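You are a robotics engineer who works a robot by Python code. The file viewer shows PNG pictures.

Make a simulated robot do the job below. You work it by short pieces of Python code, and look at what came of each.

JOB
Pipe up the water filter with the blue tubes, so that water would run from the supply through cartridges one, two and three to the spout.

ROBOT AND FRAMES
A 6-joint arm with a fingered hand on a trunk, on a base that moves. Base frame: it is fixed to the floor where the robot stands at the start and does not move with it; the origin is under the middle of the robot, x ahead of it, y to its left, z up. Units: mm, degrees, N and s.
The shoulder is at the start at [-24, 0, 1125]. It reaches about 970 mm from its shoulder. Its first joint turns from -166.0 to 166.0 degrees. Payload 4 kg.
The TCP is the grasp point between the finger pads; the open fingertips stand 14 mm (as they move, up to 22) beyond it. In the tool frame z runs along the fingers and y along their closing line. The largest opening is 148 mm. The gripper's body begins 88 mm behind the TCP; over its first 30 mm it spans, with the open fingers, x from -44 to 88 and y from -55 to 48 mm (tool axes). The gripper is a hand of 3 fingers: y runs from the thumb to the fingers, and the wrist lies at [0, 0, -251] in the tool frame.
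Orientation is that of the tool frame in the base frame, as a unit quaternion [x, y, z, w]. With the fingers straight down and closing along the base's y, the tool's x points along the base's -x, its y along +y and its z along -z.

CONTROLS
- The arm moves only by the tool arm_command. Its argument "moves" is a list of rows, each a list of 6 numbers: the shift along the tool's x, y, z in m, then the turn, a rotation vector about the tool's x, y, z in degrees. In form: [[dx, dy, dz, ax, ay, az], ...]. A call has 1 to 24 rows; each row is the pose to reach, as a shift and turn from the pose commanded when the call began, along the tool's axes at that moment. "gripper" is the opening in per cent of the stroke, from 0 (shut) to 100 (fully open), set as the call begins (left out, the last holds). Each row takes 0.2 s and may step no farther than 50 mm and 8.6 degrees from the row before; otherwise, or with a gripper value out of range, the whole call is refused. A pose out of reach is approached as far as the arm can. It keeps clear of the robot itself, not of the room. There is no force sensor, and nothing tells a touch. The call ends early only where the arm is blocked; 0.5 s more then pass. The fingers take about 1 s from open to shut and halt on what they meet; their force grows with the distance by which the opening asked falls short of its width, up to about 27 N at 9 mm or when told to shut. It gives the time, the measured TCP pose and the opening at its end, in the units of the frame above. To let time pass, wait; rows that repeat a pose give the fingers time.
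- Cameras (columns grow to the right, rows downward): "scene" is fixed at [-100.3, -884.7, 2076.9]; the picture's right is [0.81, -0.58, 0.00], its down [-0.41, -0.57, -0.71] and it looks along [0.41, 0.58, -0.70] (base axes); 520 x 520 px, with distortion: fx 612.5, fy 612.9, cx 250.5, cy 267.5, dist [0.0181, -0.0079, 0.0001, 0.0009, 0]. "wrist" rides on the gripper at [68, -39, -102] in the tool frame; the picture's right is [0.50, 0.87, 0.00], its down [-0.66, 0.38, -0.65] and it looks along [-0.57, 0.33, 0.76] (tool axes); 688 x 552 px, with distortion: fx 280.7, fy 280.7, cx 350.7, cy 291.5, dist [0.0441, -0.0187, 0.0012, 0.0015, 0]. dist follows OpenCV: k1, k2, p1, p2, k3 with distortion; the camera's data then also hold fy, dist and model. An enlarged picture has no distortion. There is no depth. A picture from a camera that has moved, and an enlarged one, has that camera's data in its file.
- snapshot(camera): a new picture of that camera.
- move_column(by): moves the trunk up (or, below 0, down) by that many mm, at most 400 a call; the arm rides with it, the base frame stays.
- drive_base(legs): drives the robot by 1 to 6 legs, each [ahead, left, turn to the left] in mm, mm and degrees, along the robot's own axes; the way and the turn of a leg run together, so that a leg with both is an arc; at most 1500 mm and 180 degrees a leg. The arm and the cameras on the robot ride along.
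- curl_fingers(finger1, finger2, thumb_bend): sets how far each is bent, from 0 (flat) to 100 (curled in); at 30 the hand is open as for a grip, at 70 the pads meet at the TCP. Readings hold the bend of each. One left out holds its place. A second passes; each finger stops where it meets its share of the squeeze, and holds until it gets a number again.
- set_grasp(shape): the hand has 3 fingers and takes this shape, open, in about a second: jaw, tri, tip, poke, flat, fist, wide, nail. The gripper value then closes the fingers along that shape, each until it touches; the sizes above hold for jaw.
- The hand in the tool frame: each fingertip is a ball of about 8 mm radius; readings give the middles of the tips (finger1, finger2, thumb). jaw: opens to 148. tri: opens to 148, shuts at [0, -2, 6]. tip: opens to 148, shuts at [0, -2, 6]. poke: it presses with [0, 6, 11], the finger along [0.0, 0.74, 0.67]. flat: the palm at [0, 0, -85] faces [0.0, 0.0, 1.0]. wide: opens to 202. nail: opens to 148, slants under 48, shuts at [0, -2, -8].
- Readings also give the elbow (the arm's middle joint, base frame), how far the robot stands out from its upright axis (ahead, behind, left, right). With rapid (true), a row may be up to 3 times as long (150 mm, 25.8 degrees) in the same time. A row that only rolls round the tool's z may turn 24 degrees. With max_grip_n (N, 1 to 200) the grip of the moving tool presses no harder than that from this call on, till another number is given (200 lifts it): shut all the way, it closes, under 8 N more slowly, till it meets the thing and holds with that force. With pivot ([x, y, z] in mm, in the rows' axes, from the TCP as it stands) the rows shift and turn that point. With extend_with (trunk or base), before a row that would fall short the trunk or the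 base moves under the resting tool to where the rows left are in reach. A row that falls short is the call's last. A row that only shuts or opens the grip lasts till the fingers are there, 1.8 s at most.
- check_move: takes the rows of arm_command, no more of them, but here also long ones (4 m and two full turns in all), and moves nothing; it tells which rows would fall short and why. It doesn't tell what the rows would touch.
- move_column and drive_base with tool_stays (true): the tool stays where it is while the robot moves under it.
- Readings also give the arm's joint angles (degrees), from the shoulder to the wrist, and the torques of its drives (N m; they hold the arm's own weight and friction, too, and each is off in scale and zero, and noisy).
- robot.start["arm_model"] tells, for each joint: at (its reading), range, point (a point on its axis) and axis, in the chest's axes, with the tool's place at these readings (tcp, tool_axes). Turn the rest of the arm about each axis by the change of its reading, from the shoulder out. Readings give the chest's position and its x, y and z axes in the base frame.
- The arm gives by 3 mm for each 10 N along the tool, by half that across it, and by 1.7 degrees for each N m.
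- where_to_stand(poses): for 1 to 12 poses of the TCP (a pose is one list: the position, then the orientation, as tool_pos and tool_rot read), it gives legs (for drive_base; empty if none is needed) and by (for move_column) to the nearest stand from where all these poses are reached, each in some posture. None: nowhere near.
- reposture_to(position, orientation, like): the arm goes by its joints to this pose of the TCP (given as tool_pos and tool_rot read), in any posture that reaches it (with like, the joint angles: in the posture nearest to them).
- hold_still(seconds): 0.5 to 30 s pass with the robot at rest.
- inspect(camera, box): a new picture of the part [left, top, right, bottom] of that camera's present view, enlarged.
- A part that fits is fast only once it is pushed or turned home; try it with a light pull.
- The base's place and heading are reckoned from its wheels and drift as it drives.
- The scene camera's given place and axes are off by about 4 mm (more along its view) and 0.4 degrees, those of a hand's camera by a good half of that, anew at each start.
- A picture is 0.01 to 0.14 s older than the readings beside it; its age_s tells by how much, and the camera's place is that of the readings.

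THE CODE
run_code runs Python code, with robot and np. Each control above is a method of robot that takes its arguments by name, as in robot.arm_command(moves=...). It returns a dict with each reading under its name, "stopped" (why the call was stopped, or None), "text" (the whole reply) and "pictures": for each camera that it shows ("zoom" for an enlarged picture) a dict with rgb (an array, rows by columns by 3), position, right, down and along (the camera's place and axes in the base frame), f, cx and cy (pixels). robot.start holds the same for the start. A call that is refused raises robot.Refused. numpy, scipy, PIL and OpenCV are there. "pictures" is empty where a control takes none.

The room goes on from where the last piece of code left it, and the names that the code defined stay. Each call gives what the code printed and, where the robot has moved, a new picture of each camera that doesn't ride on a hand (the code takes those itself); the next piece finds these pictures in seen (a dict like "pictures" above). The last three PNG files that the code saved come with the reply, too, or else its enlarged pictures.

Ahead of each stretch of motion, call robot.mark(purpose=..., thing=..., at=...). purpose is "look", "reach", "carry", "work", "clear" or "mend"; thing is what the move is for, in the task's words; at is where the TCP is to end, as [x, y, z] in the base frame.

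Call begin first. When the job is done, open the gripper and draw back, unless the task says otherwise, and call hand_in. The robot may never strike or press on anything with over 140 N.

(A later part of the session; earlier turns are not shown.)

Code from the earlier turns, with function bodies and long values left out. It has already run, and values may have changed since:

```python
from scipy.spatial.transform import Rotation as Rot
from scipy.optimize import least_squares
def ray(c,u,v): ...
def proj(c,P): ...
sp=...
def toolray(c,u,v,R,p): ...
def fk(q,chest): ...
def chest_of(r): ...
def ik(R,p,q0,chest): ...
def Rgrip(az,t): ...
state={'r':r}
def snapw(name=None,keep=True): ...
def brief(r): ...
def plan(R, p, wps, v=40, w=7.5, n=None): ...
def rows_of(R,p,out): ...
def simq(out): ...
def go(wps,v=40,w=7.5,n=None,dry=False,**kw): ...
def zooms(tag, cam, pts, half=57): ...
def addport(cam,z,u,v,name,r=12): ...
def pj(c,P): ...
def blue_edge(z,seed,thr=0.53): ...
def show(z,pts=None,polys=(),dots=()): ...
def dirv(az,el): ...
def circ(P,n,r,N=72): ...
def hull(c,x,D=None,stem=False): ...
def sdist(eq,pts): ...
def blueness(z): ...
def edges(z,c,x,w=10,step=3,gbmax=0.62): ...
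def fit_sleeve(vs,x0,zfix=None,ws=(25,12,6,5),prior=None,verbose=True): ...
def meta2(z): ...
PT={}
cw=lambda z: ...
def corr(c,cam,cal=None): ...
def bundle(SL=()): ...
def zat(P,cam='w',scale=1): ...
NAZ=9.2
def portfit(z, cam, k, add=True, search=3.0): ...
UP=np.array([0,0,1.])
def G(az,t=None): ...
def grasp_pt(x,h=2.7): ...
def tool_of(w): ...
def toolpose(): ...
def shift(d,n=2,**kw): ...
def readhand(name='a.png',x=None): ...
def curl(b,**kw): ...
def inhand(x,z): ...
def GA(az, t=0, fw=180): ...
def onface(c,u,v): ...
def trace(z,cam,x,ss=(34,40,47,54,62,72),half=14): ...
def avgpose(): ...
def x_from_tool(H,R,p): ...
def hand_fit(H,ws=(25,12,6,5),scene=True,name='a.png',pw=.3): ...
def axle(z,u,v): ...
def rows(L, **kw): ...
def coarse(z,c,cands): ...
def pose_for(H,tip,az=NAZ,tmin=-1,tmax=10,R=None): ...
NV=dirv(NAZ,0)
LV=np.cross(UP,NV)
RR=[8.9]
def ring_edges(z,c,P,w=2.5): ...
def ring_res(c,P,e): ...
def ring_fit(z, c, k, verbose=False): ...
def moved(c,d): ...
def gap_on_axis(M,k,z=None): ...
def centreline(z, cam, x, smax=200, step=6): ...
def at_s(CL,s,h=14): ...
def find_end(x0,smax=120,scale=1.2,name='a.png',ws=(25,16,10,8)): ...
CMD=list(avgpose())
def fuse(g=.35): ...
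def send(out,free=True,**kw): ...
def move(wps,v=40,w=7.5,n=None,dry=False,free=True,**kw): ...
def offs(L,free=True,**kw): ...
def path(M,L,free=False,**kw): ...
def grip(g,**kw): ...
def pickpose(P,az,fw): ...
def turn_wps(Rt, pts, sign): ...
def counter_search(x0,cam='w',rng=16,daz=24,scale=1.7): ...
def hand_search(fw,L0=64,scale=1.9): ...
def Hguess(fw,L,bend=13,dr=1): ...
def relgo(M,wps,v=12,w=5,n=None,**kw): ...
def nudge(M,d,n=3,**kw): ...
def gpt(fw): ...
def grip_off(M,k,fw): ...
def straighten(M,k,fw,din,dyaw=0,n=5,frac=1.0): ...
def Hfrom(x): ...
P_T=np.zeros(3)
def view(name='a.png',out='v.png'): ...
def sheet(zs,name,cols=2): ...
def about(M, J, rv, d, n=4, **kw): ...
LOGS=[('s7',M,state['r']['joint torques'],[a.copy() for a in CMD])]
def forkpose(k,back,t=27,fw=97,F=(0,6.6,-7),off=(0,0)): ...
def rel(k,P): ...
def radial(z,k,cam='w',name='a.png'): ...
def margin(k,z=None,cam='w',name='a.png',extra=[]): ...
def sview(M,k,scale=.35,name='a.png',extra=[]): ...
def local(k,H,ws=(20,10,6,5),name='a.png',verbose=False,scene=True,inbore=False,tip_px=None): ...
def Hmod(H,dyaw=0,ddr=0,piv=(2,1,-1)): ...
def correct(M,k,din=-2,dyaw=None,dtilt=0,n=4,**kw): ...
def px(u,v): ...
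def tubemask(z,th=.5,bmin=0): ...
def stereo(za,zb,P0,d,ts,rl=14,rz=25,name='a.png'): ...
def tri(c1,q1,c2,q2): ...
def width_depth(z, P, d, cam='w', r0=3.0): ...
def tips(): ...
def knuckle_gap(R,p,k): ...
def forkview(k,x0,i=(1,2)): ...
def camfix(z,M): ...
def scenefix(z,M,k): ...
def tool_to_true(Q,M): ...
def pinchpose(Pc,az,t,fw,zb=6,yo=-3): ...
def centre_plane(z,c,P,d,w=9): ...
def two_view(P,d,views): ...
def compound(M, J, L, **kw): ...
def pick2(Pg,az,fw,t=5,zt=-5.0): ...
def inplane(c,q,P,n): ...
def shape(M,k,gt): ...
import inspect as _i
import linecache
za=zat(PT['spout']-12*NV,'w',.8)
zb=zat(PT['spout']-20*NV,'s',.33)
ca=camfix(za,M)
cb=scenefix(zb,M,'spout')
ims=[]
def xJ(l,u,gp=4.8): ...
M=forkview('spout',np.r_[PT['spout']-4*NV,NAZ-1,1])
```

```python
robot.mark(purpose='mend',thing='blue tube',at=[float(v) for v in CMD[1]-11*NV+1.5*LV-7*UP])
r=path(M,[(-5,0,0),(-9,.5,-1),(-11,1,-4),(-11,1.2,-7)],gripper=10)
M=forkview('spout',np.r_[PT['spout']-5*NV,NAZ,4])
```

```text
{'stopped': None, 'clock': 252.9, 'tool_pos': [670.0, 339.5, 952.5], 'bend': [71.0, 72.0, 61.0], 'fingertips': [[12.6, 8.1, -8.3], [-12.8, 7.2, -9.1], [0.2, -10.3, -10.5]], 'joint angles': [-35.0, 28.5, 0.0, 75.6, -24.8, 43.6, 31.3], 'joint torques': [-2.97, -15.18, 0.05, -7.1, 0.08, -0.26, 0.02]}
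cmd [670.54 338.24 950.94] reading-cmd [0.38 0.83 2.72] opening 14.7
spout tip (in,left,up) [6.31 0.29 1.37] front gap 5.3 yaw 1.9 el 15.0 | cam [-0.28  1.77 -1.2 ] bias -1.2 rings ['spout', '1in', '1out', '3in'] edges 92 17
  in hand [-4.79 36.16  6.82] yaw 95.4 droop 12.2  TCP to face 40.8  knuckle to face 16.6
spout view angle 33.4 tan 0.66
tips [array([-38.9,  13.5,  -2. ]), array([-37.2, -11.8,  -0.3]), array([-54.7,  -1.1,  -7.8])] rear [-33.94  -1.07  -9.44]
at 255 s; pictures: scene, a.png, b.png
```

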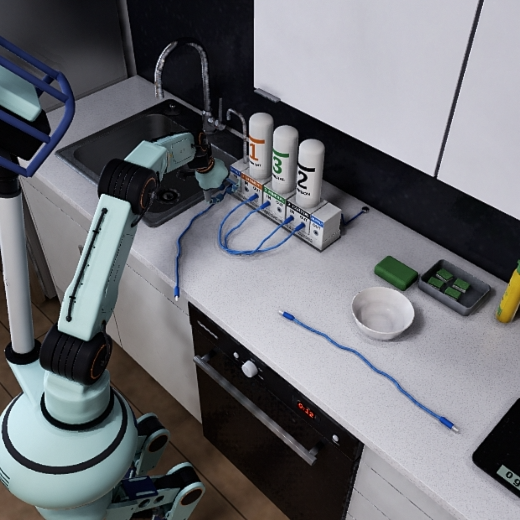

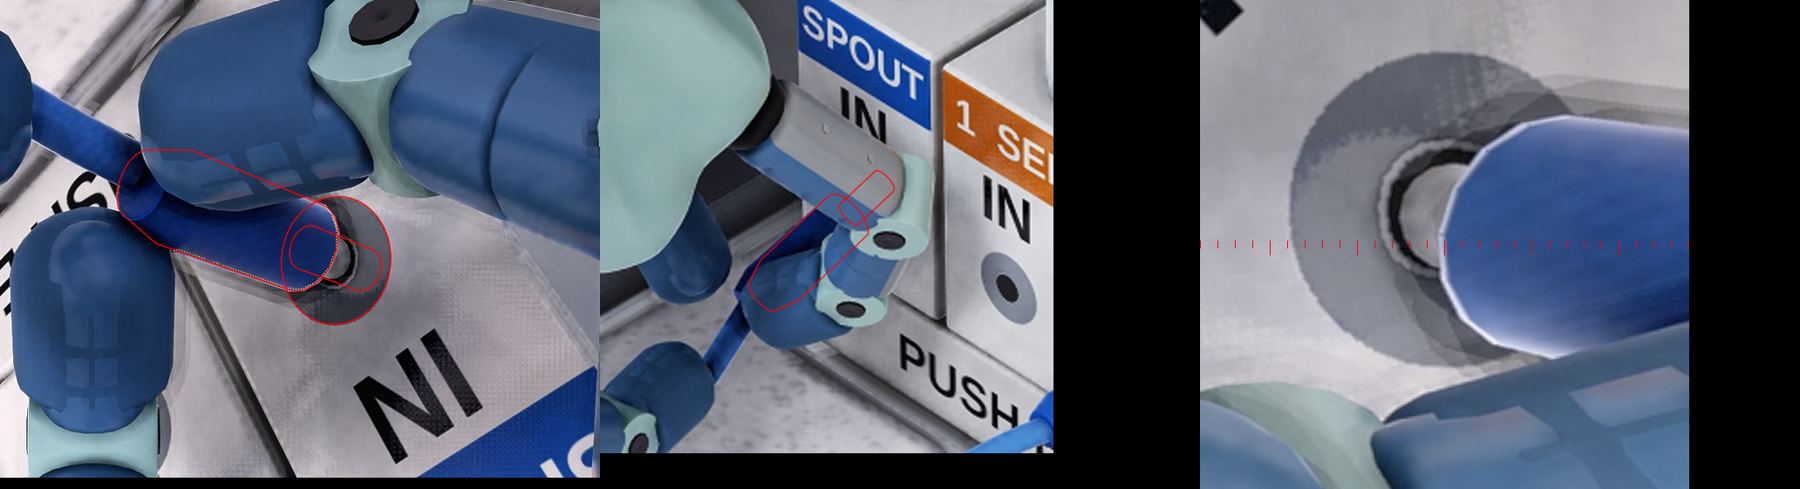

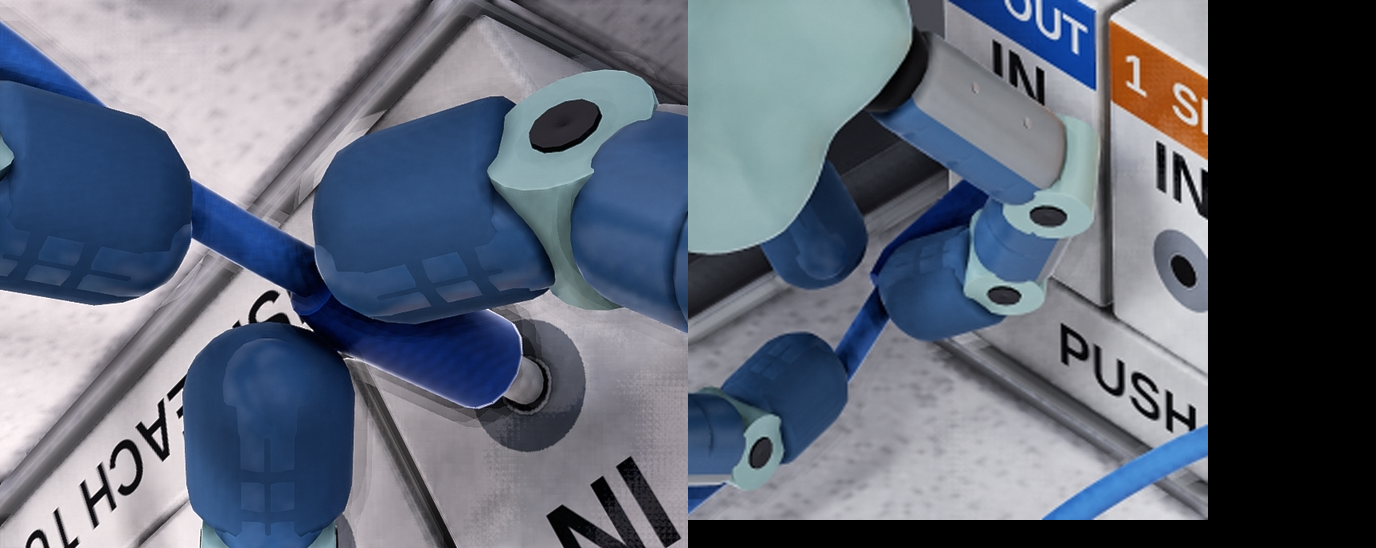

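```python
za=zat(PT['spout']-20*NV,'w',1.1);zb=zat(PT['spout']-24*NV,'s',.33);ca=camfix(za,M);cb=scenefix(zb,M,'spout')
sheet([za,zb],'a.png',2)
import cv2
from PIL import Image
Image.fromarray(cv2.resize((255*(zb['rgb']/255.)**.6).astype(np.uint8),None,fx=2,fy=2,interpolation=cv2.INTER_CUBIC)).save('b.png')
Image.fromarray(cv2.resize((255*(za['rgb']/255.)**.6).astype(np.uint8),None,fx=2,fy=2,interpolation=cv2.INTER_CUBIC)).save('c.png')
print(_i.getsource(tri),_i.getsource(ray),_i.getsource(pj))
```

```text
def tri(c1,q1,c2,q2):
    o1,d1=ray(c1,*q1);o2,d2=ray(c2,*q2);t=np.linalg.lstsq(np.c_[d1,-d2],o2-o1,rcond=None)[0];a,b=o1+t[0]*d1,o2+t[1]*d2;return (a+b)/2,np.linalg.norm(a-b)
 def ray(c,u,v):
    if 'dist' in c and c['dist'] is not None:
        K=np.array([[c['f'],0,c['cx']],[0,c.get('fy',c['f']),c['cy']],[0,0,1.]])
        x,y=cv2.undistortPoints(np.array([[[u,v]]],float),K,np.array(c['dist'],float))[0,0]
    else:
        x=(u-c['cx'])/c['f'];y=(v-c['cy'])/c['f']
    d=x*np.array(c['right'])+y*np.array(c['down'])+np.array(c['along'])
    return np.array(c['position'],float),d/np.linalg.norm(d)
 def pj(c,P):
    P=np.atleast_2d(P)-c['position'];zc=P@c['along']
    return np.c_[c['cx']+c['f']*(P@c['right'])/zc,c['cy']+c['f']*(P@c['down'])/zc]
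at 255 s; pictures: a.png, b.png, c.png
```

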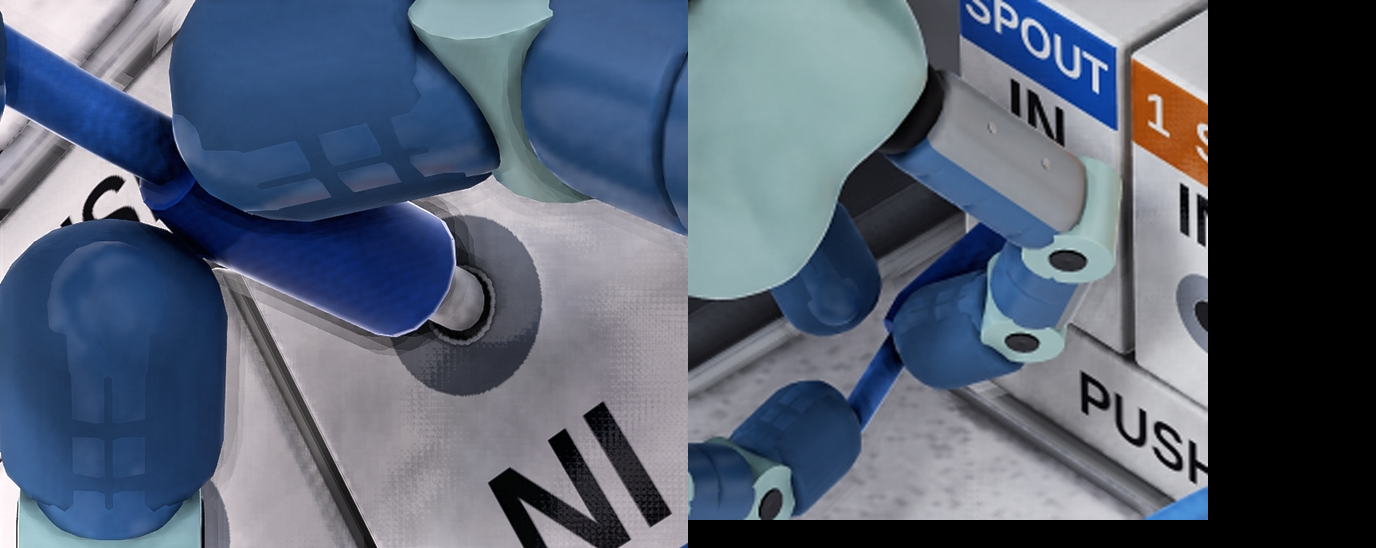

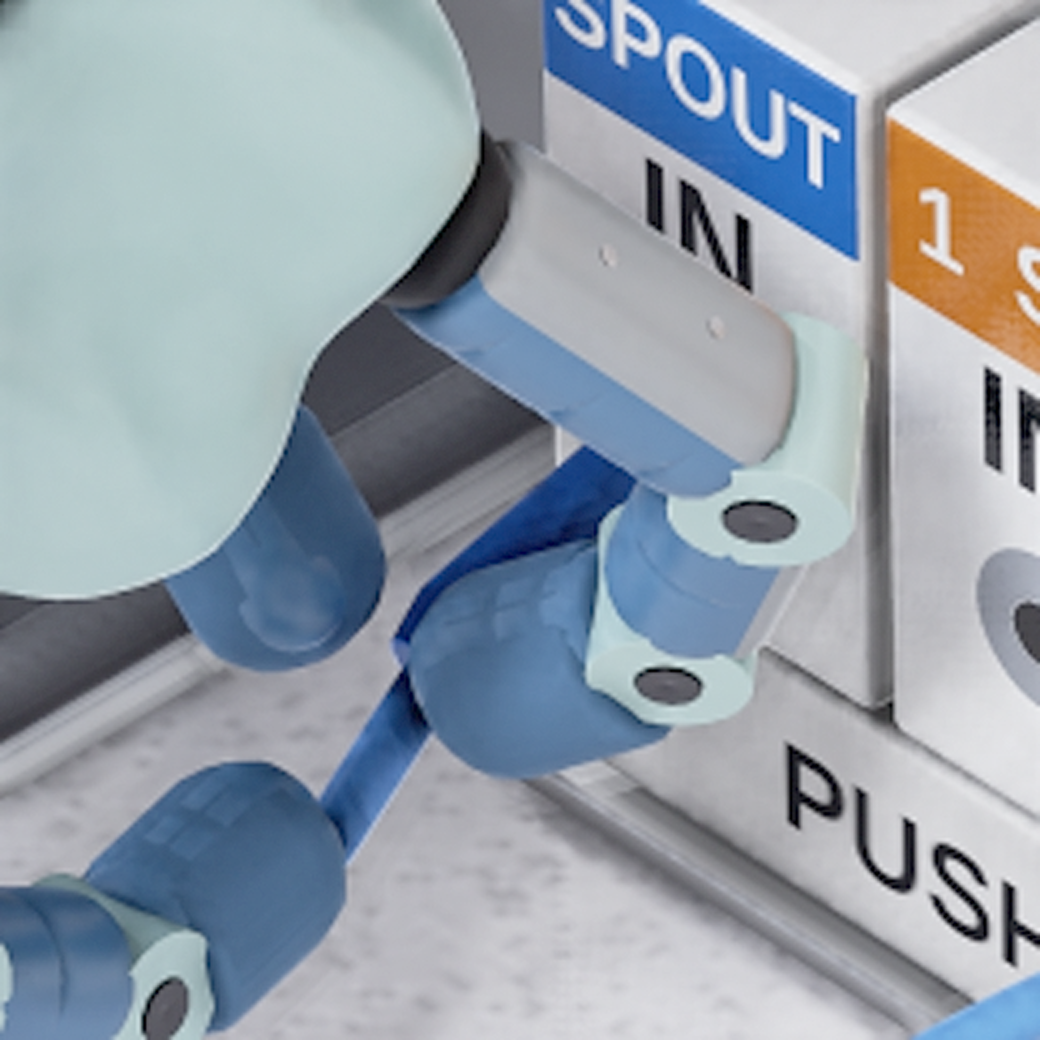

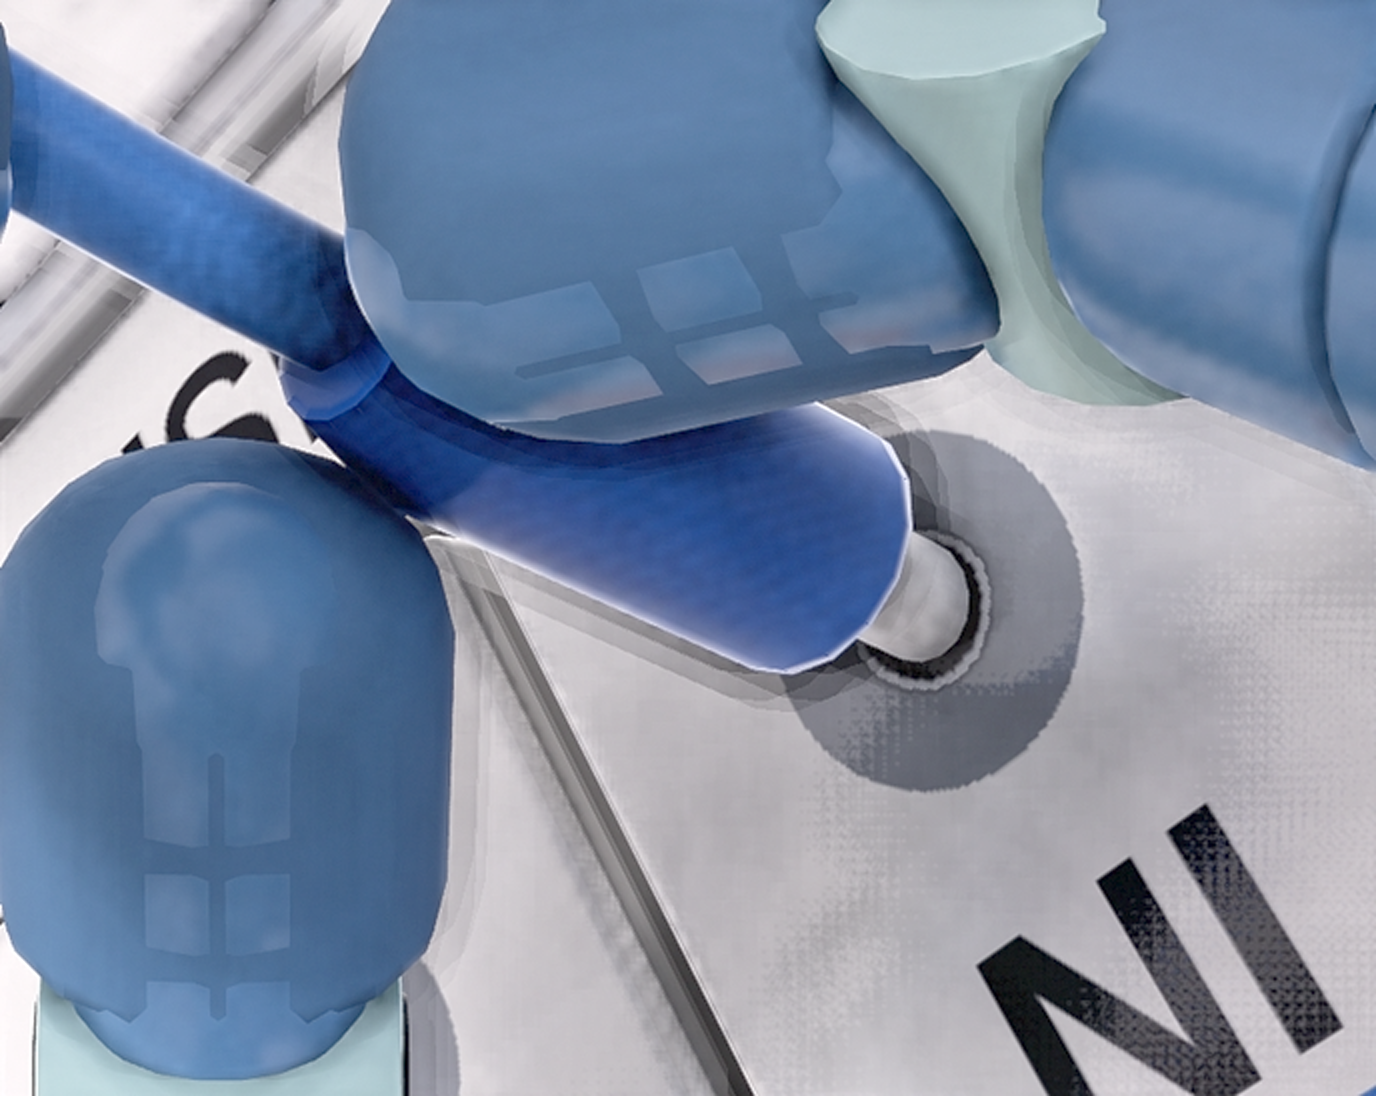

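```python
ew_=np.array([(440,530),(600,600),(760,668),(790,674),(830,664),(880,612),(903,560),(912,505),(903,465),(880,435),(822,405),(290,405),(281,372),(330,450)])/2.
es_=np.array([(580,450),(510,511),(435,576),(412,612),(396,640),(399,655)])/2.
def ff(x):
    n=dirv(x[3],x[4]);q=x[:3]+n*((PT['spout']-x[:3])@NV+1)/(n@NV)-PT['spout']
    return np.r_[(sdist(hull(ca,x[:5])[1],ew_)-x[5])/1.5,sdist(hull(cb,x[:5])[1],es_)/1.,q@LV/.7,q[2]/.7,x[5]]
s=least_squares(ff,np.r_[PT['spout']-8*NV,NAZ,8,0]);x=s.x[:5];n=dirv(x[3],x[4]);print(s.fun.round(1))
print('front',rel('spout',x[:3]),'tip',rel('spout',x[:3]+12*n),'rear',rel('spout',x[:3]-29.7*n),x[3]-NAZ,x[4])
rr=robot.snapshot(camera='wrist');T=np.array(state['r']['fingertips'])
print({k:v for k,v in rr.items() if k in('fingertips','opening','tool_pos','joint torques')})
sheet([show(za,ew_,[hull(ca,x)[0],hull(ca,x,stem=True)[0],pj(ca,circ(PT['spout'],NV,RR[0]))]),show(zb,es_,[hull(cb,x)[0],pj(cb,circ(PT['1in'],NV,RR[0]))])],'a.png',2)
```

```text
[ 2.  -1.  -2.7  0.6  3.4  3.   2.3  2.2  1.3 -0.2 -2.1  1.  -3.   1.  -6.2 -4.6 -1.9 -0.3  5.9  8.2  0.   2.5  5.2]
front [-6.69  0.31 -0.93] tip [ 4.63 -0.11  3.04] rear [-34.7    1.34 -10.74] -2.1076541416545 19.289116554964473
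{}
at 255 s; pictures: a.png
```

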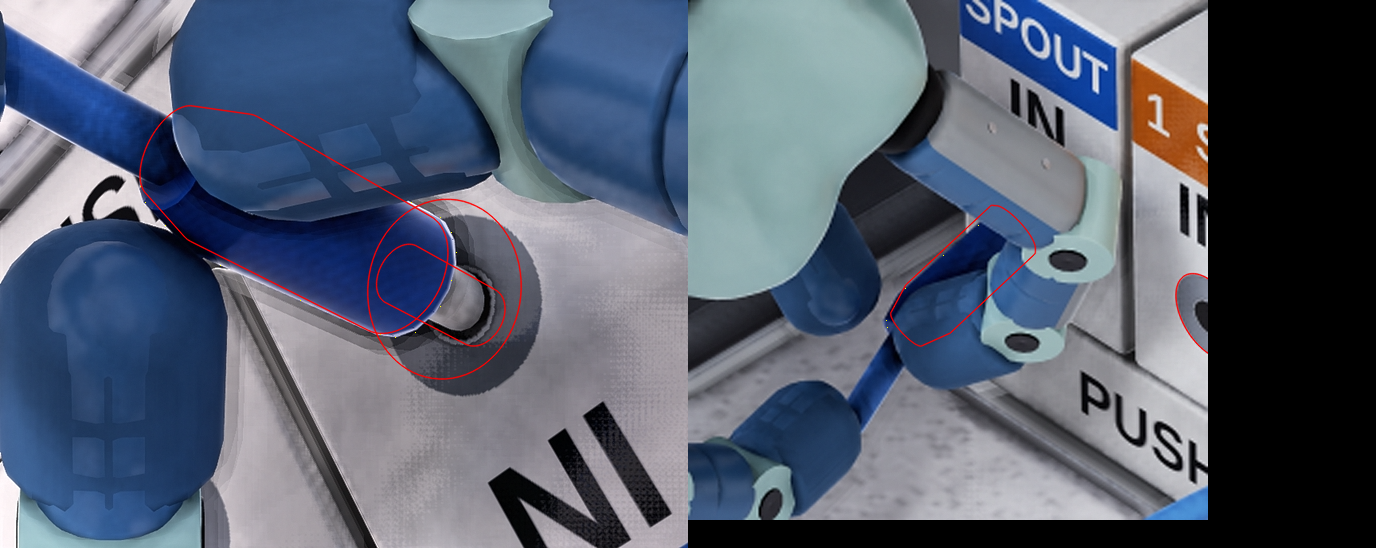

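```python
M=local('spout',Hfrom(np.r_[PT['spout']-9*NV-2*UP,NAZ,14]),inbore=True)
za=zat(PT['spout']-20*NV,'w',1.1);zb=zat(PT['spout']-24*NV,'s',.33);ca=camfix(za,M);cb=scenefix(zb,M,'spout')
s=least_squares(ff,np.r_[PT['spout']-8*NV,NAZ,8,0]);x=s.x[:5];n=dirv(x[3],x[4]);print(s.fun.round(1))
print('front',rel('spout',x[:3]),'tip',rel('spout',x[:3]+12*n),'rear',rel('spout',x[:3]-29.7*n),x[3]-NAZ,x[4])
print('TCP',rel('spout',M['p']),toolpose()[1],CMD[1],[rel('spout',M['p']+M['R']@t).round(1) for t in T])
sheet([show(za,ew_,[hull(ca,x)[0],hull(ca,x,stem=True)[0],pj(ca,circ(PT['spout'],NV,RR[0]))]),show(zb,es_,[hull(cb,x)[0],pj(cb,circ(PT['1in'],NV,RR[0]))])],'b.png',2)
```

```text
spout tip (in,left,up) [3.58 0.35 0.77] front gap 7.9 yaw -1.1 el 16.7 | cam [ 1.19  2.04 -1.23] bias -0.3 rings ['spout', '1in', '1out', '3in'] edges 85 19
  in hand [-3.49 35.34  4.86] yaw 98.1 droop 10.4  TCP to face 41.7  knuckle to face 17.6
spout view angle 32.7 tan 0.64
[-0.1 -0.3 -1.1  0.2  1.7  0.7  0.1  0.5  0.4  0.1 -0.4  0.   0.7  0.1 -1.9 -1.1 -0.  -0.1  0.8  1.6  0.2 -0.   1.7]
front [-7.61  0.32 -2.65] tip [3.86 0.07 0.86] rear [-36.01   0.95 -11.34] -1.2656515393089318 17.006608877382472
TCP [-41.74  -0.32 -14.52] [670.22 338.19 951.91] [670.54 338.24 950.94] [array([-39.8,  13.2,  -4.1]), array([-38.1, -12.2,  -2.5]), array([-55.6,  -1.4,  -9.8])]
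at 255 s; pictures: a.png, b.png
```

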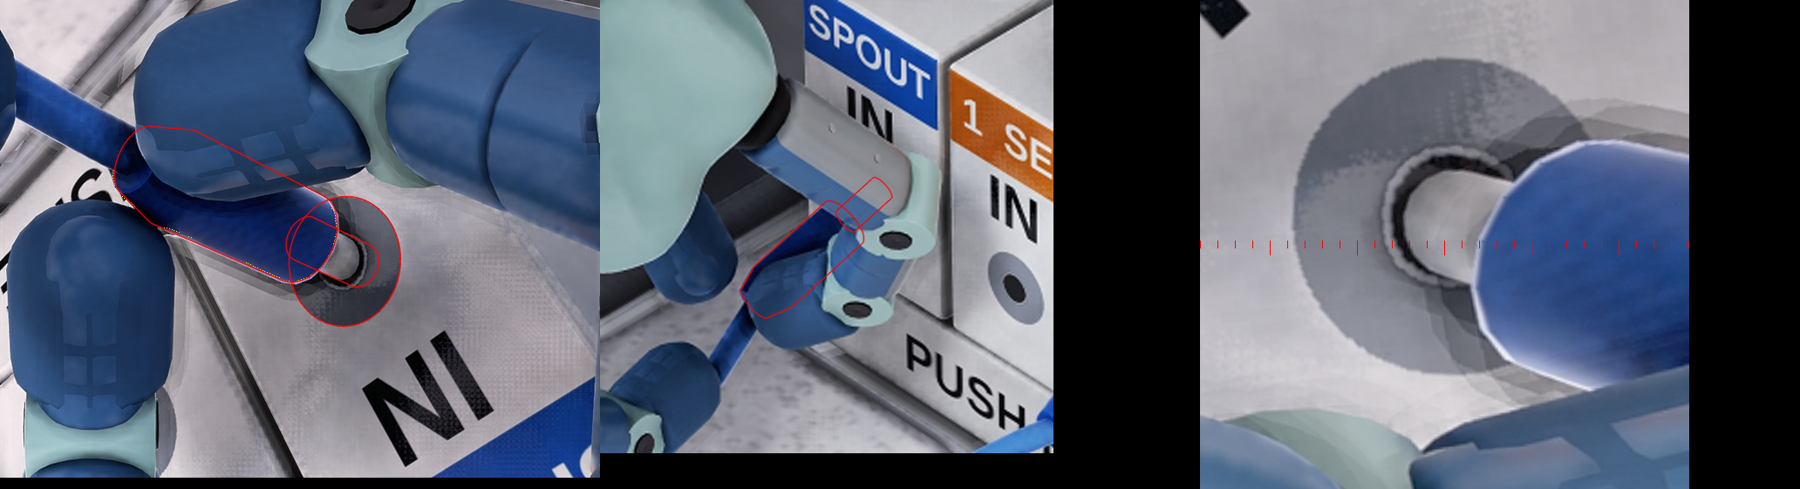

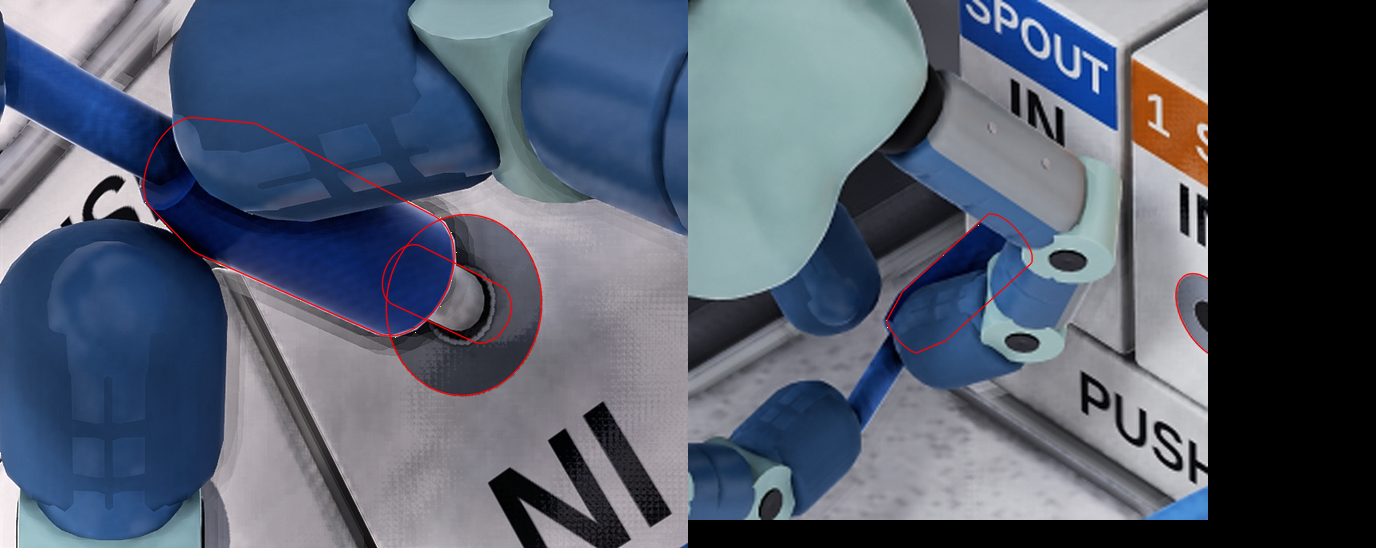

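```python
robot.mark(purpose='mend',thing='blue tube',at=[float(v) for v in CMD[1]+22*UP+2*NV])
r=path(M,[(1.5,0,3.5),(3,0,7),(4,0,11),(3.5,0,16),(2,0,22)])
za=zat(PT['spout']-35*NV-10*UP,'w',2.2);zb=zat(PT['spout']-40*NV-15*UP,'s',.6)
sheet([za,zb],'a.png',2)
```

```text
{'stopped': None, 'clock': 256.5, 'tool_pos': [673.2, 338.4, 972.4], 'bend': [71.0, 72.0, 59.0], 'fingertips': [[12.6, 8.1, -8.3], [-12.7, 8.4, -8.5], [-0.6, -14.9, -9.5]], 'joint angles': [-35.0, 27.8, 0.0, 73.5, -23.7, 46.3, 29.7], 'joint torques': [-2.47, -17.51, 0.07, -9.79, -0.47, -0.5, 0.02]}
cmd [672.52 338.56 972.94] reading-cmd [ 0.54  0.41 -0.75] opening 15.7
at 256 s; pictures: scene, a.png
```

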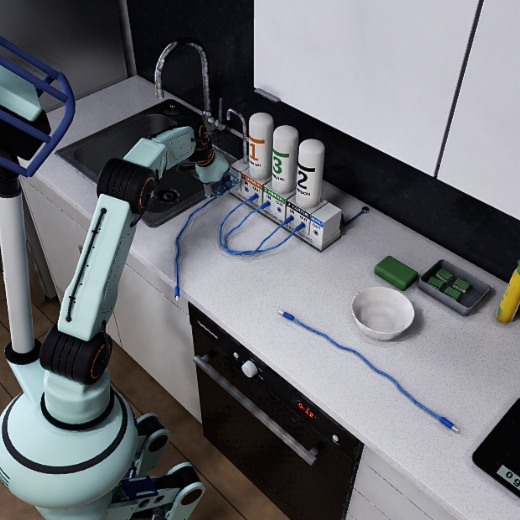

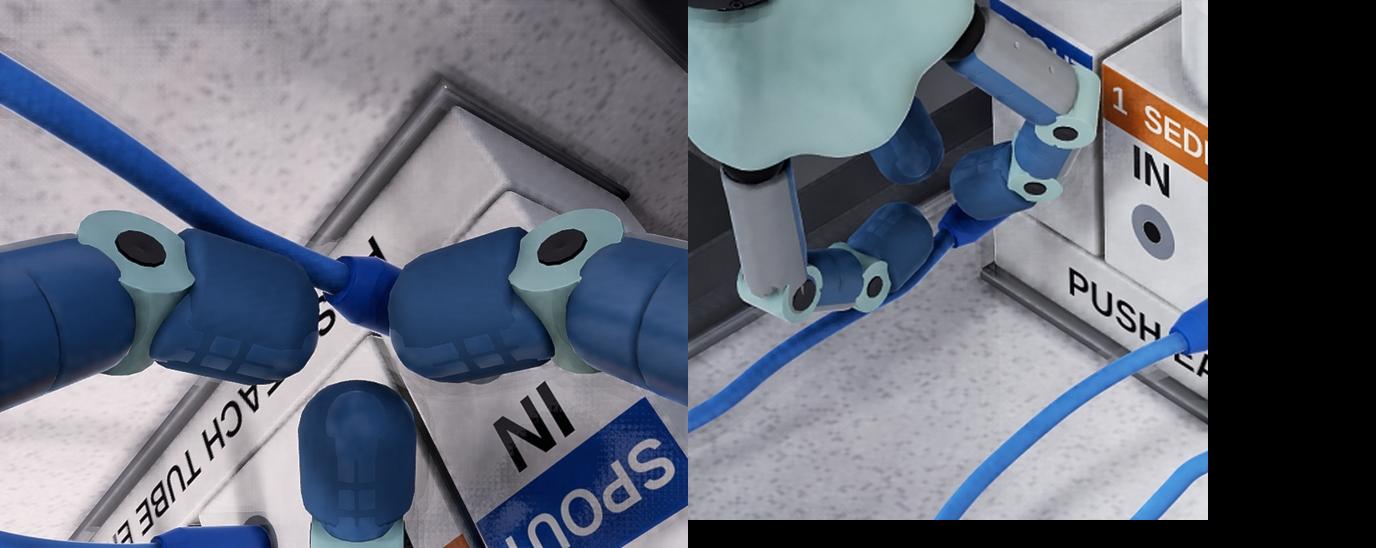

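```python
za=zat(PT['spout']-60*NV-15*UP,'w',2.6);zb=zat(PT['spout']-60*NV-20*UP,'s',.6)
d=-dirv(NAZ,20)
try:
    L=stereo(za,zb,PT['spout']-40*NV-9*UP,d,np.arange(2,100,5),rl=10,rz=12)
    print(np.array([rel('spout',q) for q in L]).round(1))
except Exception as e: print(e)
print(P_T)
```

```text
[[ -46.    -8.3    1.6]
 [ -52.6   -1.2    5.3]
 [ -58.5    5.5    6.6]
 [ -62.2    7.8    2.3]
 [ -68.7    1.7    5.6]
 [ -71.     8.2   -2.7]
 [ -76.5   10.3   -2.3]
 [-107.     7.7  -20.9]
 [-111.2    7.7  -24. ]
 [-116.2    7.5  -24.8]]
[0. 0. 0.]
at 256 s; pictures: a.png
```

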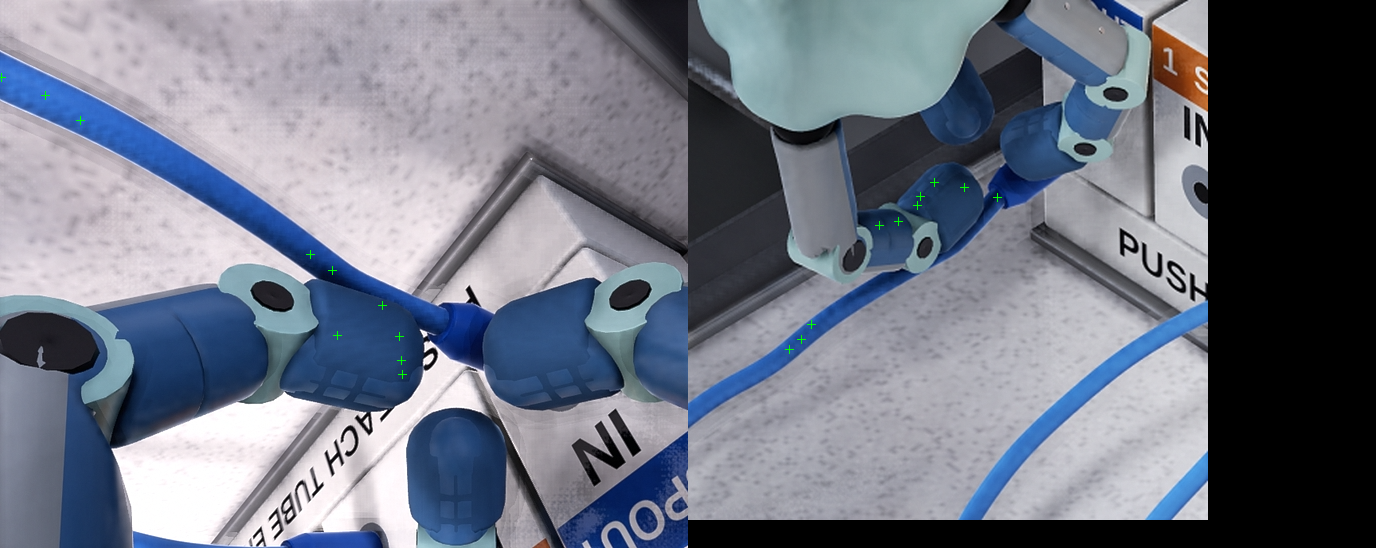

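```python
zb=zat(PT['spout']-62*NV-20*UP,'s',.36)
def big(z,name,g=.6,f=2): Image.fromarray(cv2.resize((255*(z['rgb']/255.)**g).astype(np.uint8),None,fx=f,fy=f,interpolation=cv2.INTER_CUBIC)).save(name)
big(zb,'b.png');big(za,'a.png',.7)
```

```text
at 256 s; pictures: b.png, a.png
```

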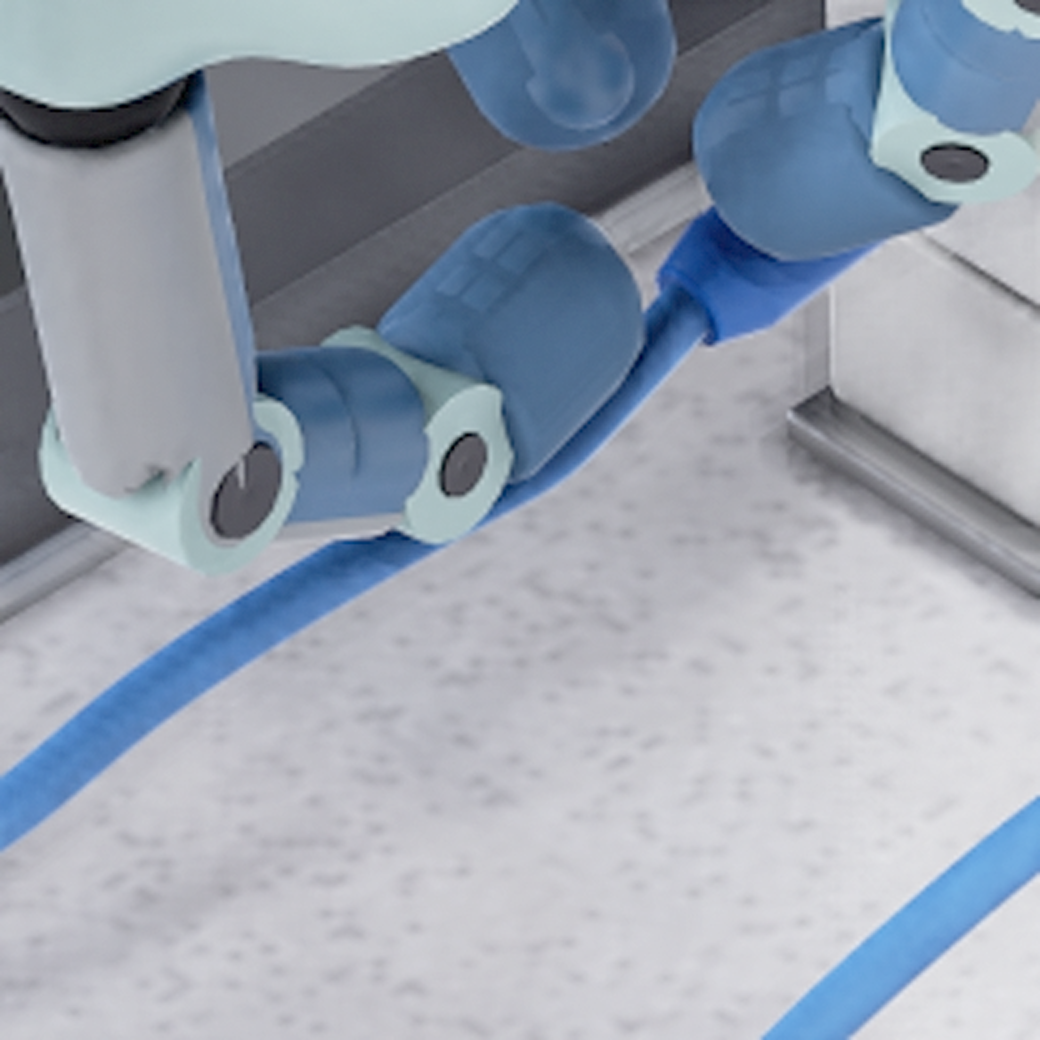

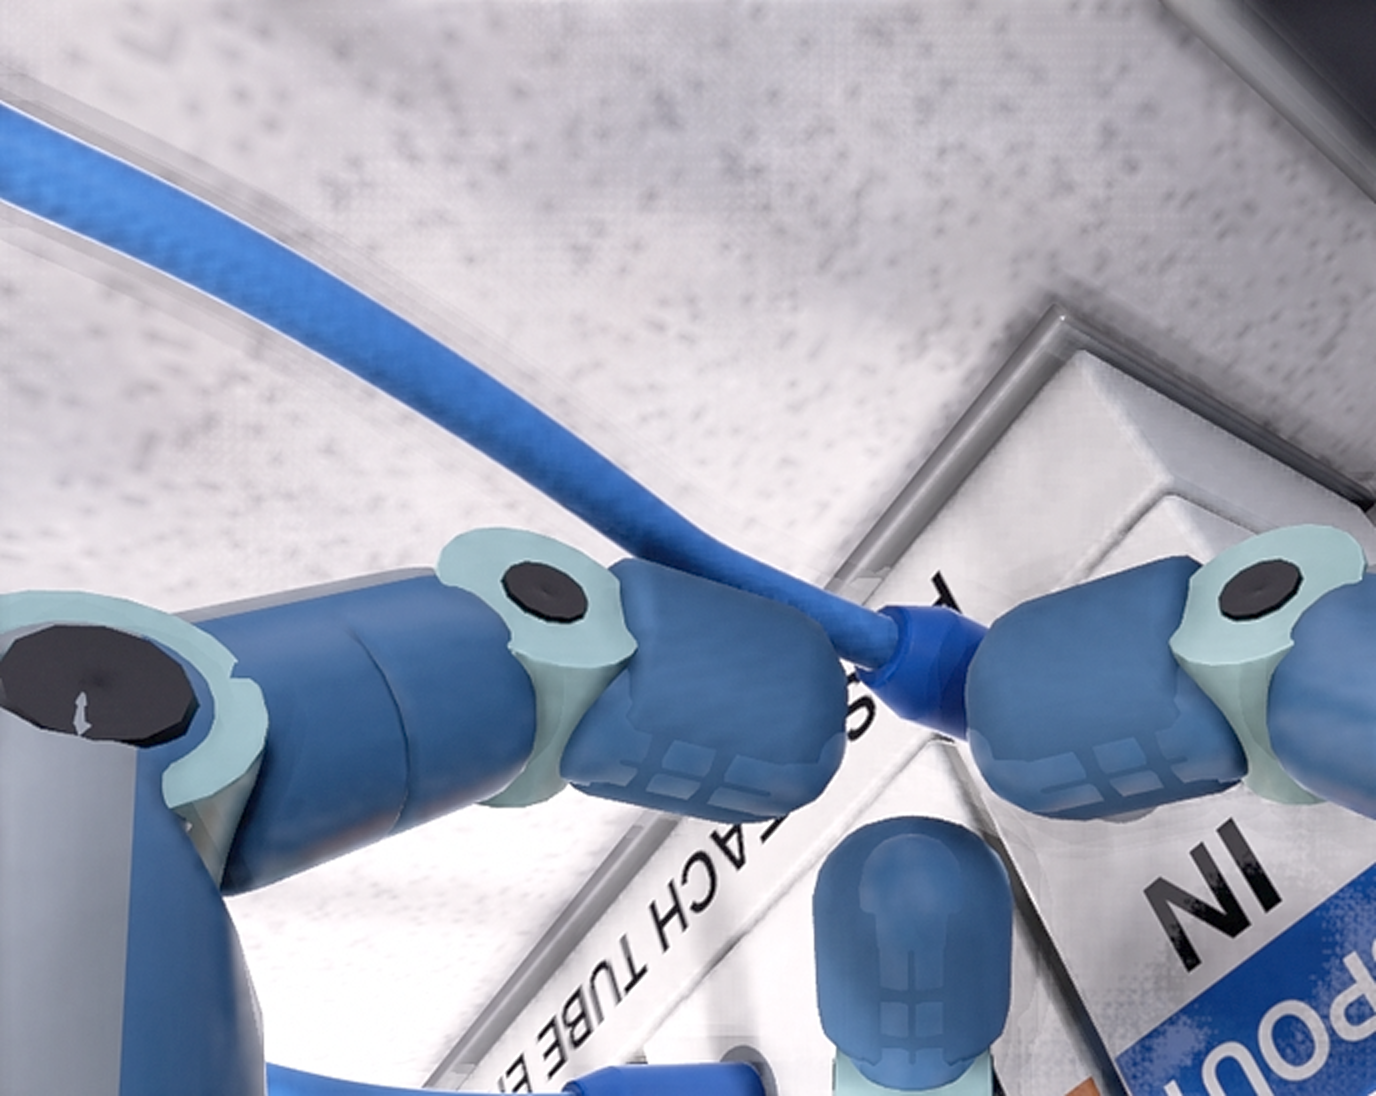

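```python
def tri_line(ca,wp,cb,sp_,k):
    sp_=np.array(sp_,float);dense=np.concatenate([np.linspace(sp_[i],sp_[i+1],60) for i in range(len(sp_)-1)]);out=[]
    for w_ in wp:
        o,d=ray(ca,*w_);Q=o+np.outer(np.arange(60,220,.1),d);q=pj(cb,Q);dd=np.linalg.norm(q[:,None]-dense[None],axis=2).min(1);j=dd.argmin();out.append(Q[j]);print(rel(k,Q[j]).round(1),'%.1f'%dd[j])
    return np.array(out)
def wristfix(z):
    full=corr(meta2(robot.snapshot(camera='wrist')['pictures']['wrist']),'w');rings=[]
    for kk in sp:
        u,v=proj(full,PT[kk])[0]
        if (PT[kk]-full['position'])@full['along']<40 or not(20<u<668 and 20<v<470): continue
        zz=zat(PT[kk]);c=corr(meta2(zz),'w');f=ring_fit(zz,c,kk,False)
        if f: rings.append((kk,c,f[1]))
    g=lambda y:np.concatenate([y/[1.2,1.2,1.2,.25,.25,.25]]+[ring_res(moved(c,y),PT[kk],e)/.2/np.sqrt(len(e)/3) for kk,c,e in rings])
    y=least_squares(g,np.zeros(6),loss='soft_l1',f_scale=.7).x;print('rings',[r_[0] for r_ in rings],y.round(2))
    c0=corr(meta2(z),'w');c=moved(c0,y);R,p=toolpose();Rd=Rot.from_rotvec(np.radians(y[3:])).as_matrix()
    return c,dict(R=Rd@R,p=c['position']+Rd@(p-c0['position']))
ca,MW=wristfix(za);cb=scenefix(zb,M,'spout')
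low=np.array([(703,338),(640,405),(580,467),(545,494),(480,527),(440,546),(350,603),(250,664),(140,742),(0,852)],float)
tg=np.gradient(low,axis=0);tg/=np.linalg.norm(tg,axis=1)[:,None];cen=low+27*np.c_[-tg[:,1],tg[:,0]]*1
if (cen-low)[:,1].mean()>0: cen=2*low-cen
cen=np.r_[[cen[0]+(cen[0]-cen[1])*.3],cen]
L=tri_line(ca,np.array([(882,643),(800,607),(700,567),(650,535),(560,470),(450,401),(300,304),(150,224),(20,162)])/2,cb,cen/2,'spout')
print(tri(ca,(441,321.5),cb,(343,154)),rel('spout',tri(ca,(441,321.5),cb,(343,154))[0]))
print(rel('spout',MW['p']))
```

```text
rings ['1out', '3in', '3out', '2in', '2out'] [-0.13  0.09  0.01 -0.01 -0.01  0.02]
[-37.7   0.5  -7.4] 0.0
[-47.3  -0.1 -10.4] 0.3
[-58.2  -0.9 -13.3] 0.1
[-64.1   0.2 -14.5] 0.1
[-74.4   2.8 -16.4] 0.2
[-84.8   4.5 -18.6] 0.2
[-97.1   6.6 -21.4] 0.2
[-107.4    7.4  -23.4] 0.2
[-115.2    7.5  -24.8] 0.7
(array([674.18, 341.08, 958.18]), np.float64(0.2243802375531979)) [-38.31   0.84  -7.02]
[-39.88  -0.36   6.82]
at 256 s; pictures: 2357_zoom.png, 2359_zoom.png, 2361_zoom.png
```

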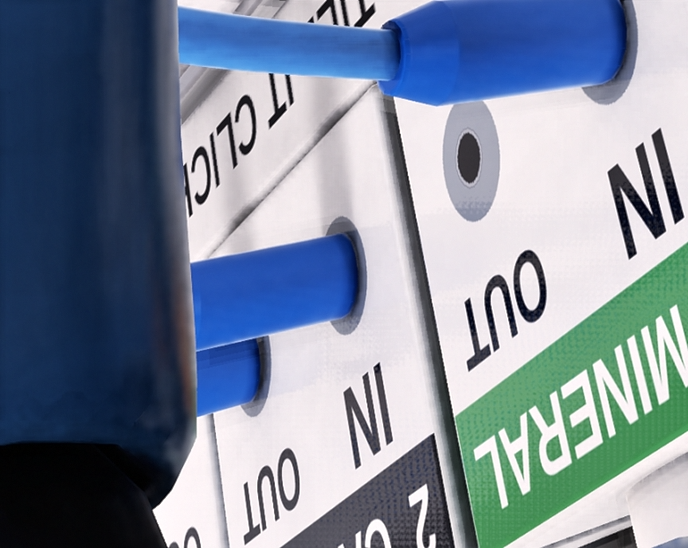

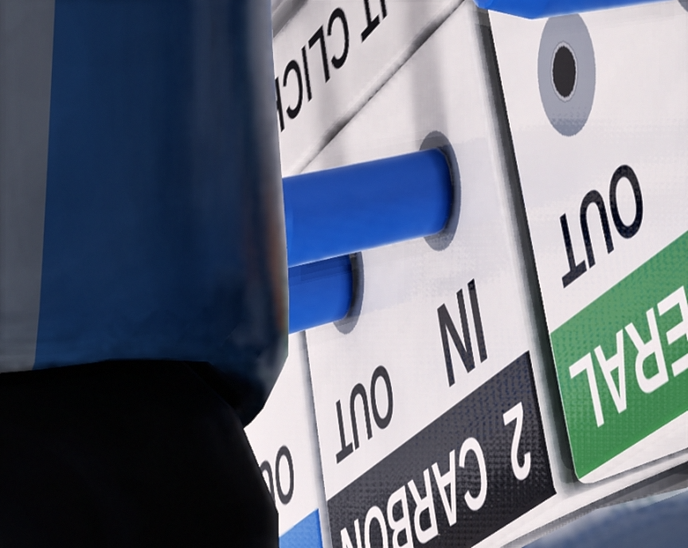

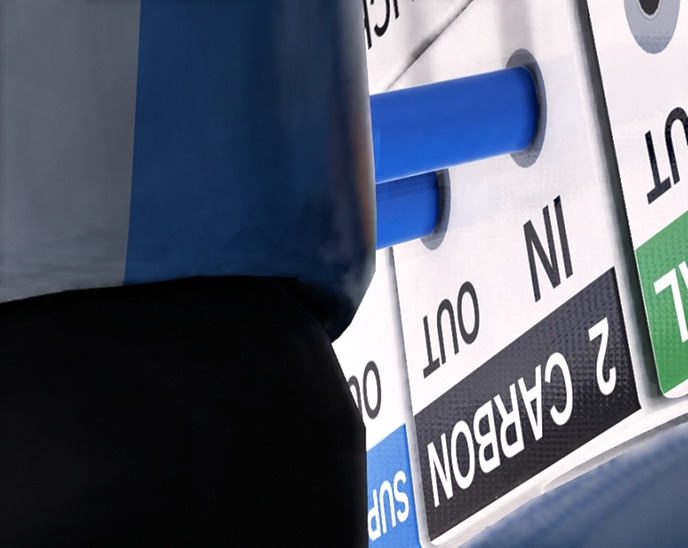

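```python
for nme,v in list(globals().items()):
    if isinstance(v,dict) and 'H' in v and 'R' in v and 'x' in v:
        h=v['H'];print(nme,h[0].round(1),'yaw %.1f droop %.1f'%(np.degrees(np.arctan2(h[1][1],h[1][0]))%360,np.degrees(np.arcsin(h[1][2]))),v['e'].round(1),'tilt %.1f'%np.degrees(np.arcsin(v['R'][:,2]@NV)))
for a in LOGS:
    v=a[1];h=v['H'];print(a[0],h[0].round(1),'yaw %.1f droop %.1f'%(np.degrees(np.arctan2(h[1][1],h[1][0]))%360,np.degrees(np.arcsin(h[1][2]))),v['e'].round(1),'tilt %.1f'%np.degrees(np.arcsin(v['R'][:,2]@NV)))
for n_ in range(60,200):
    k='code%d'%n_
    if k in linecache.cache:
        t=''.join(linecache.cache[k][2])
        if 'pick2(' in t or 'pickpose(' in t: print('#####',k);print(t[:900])
```

```text
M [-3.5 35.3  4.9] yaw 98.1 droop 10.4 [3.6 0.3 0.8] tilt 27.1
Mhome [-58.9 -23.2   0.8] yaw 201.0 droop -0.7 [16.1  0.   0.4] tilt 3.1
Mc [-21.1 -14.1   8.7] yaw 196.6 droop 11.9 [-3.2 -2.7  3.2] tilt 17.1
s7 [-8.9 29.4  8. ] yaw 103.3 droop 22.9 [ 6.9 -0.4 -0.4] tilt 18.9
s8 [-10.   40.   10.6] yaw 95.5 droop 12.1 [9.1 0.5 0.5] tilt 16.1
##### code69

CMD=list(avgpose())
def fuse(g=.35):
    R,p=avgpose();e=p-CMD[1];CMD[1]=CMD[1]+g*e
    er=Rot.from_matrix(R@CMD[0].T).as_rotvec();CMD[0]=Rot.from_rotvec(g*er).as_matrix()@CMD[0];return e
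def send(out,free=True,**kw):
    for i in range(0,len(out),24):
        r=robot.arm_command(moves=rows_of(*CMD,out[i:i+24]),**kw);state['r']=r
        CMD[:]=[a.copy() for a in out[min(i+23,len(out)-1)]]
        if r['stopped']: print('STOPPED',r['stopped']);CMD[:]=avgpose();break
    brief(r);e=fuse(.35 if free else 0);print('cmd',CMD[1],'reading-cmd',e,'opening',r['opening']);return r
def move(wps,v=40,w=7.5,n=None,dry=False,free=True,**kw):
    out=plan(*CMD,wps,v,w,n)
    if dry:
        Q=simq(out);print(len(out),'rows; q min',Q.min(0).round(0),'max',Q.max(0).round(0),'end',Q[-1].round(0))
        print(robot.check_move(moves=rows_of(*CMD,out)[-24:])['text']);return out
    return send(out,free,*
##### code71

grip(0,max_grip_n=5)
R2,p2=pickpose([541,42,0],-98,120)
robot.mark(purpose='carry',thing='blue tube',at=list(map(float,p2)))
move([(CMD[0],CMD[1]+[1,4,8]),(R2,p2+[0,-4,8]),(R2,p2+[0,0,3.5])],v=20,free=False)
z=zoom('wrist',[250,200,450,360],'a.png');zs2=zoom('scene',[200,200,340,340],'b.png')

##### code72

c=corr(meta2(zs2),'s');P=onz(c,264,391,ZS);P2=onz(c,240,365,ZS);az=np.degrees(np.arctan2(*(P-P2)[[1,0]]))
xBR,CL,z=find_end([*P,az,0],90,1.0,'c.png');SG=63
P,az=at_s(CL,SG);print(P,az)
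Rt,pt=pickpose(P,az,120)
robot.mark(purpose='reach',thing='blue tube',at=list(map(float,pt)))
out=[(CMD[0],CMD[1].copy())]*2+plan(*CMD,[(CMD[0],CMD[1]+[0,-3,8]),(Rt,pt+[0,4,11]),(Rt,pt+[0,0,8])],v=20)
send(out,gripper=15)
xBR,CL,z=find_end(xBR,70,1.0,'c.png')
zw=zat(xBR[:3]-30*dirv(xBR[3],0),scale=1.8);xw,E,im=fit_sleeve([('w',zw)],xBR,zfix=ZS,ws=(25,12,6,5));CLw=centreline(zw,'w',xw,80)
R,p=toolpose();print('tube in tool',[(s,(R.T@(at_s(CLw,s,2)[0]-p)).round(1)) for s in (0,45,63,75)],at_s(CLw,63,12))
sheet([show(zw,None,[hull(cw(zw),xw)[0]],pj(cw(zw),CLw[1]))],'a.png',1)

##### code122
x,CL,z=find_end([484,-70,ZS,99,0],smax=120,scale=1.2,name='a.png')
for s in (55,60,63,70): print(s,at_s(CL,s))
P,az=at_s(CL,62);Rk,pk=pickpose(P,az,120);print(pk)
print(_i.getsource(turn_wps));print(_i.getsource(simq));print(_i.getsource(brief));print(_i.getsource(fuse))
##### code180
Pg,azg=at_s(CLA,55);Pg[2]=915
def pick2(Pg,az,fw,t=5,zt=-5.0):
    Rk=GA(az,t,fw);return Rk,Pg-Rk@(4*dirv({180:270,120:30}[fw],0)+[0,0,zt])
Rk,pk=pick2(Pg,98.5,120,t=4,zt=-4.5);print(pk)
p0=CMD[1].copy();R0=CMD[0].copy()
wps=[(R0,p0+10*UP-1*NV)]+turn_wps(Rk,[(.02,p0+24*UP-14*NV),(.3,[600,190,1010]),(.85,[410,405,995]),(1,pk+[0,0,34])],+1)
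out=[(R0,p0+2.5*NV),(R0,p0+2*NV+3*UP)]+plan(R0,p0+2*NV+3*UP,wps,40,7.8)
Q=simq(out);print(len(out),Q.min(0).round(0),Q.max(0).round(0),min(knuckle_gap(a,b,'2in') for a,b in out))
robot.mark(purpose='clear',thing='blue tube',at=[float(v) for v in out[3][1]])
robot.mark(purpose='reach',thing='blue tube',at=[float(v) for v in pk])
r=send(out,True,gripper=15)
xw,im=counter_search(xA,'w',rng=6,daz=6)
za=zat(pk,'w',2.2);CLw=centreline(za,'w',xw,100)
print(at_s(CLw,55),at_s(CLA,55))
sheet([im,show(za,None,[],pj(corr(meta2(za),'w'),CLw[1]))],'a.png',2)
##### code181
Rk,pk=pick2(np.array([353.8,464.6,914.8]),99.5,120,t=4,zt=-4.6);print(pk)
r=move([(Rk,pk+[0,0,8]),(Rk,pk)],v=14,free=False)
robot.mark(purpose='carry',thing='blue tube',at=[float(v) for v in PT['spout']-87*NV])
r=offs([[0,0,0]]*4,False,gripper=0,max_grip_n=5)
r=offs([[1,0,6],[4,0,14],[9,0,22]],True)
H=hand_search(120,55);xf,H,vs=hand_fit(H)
at 256 s; pictures: none, as the robot has not moved
```

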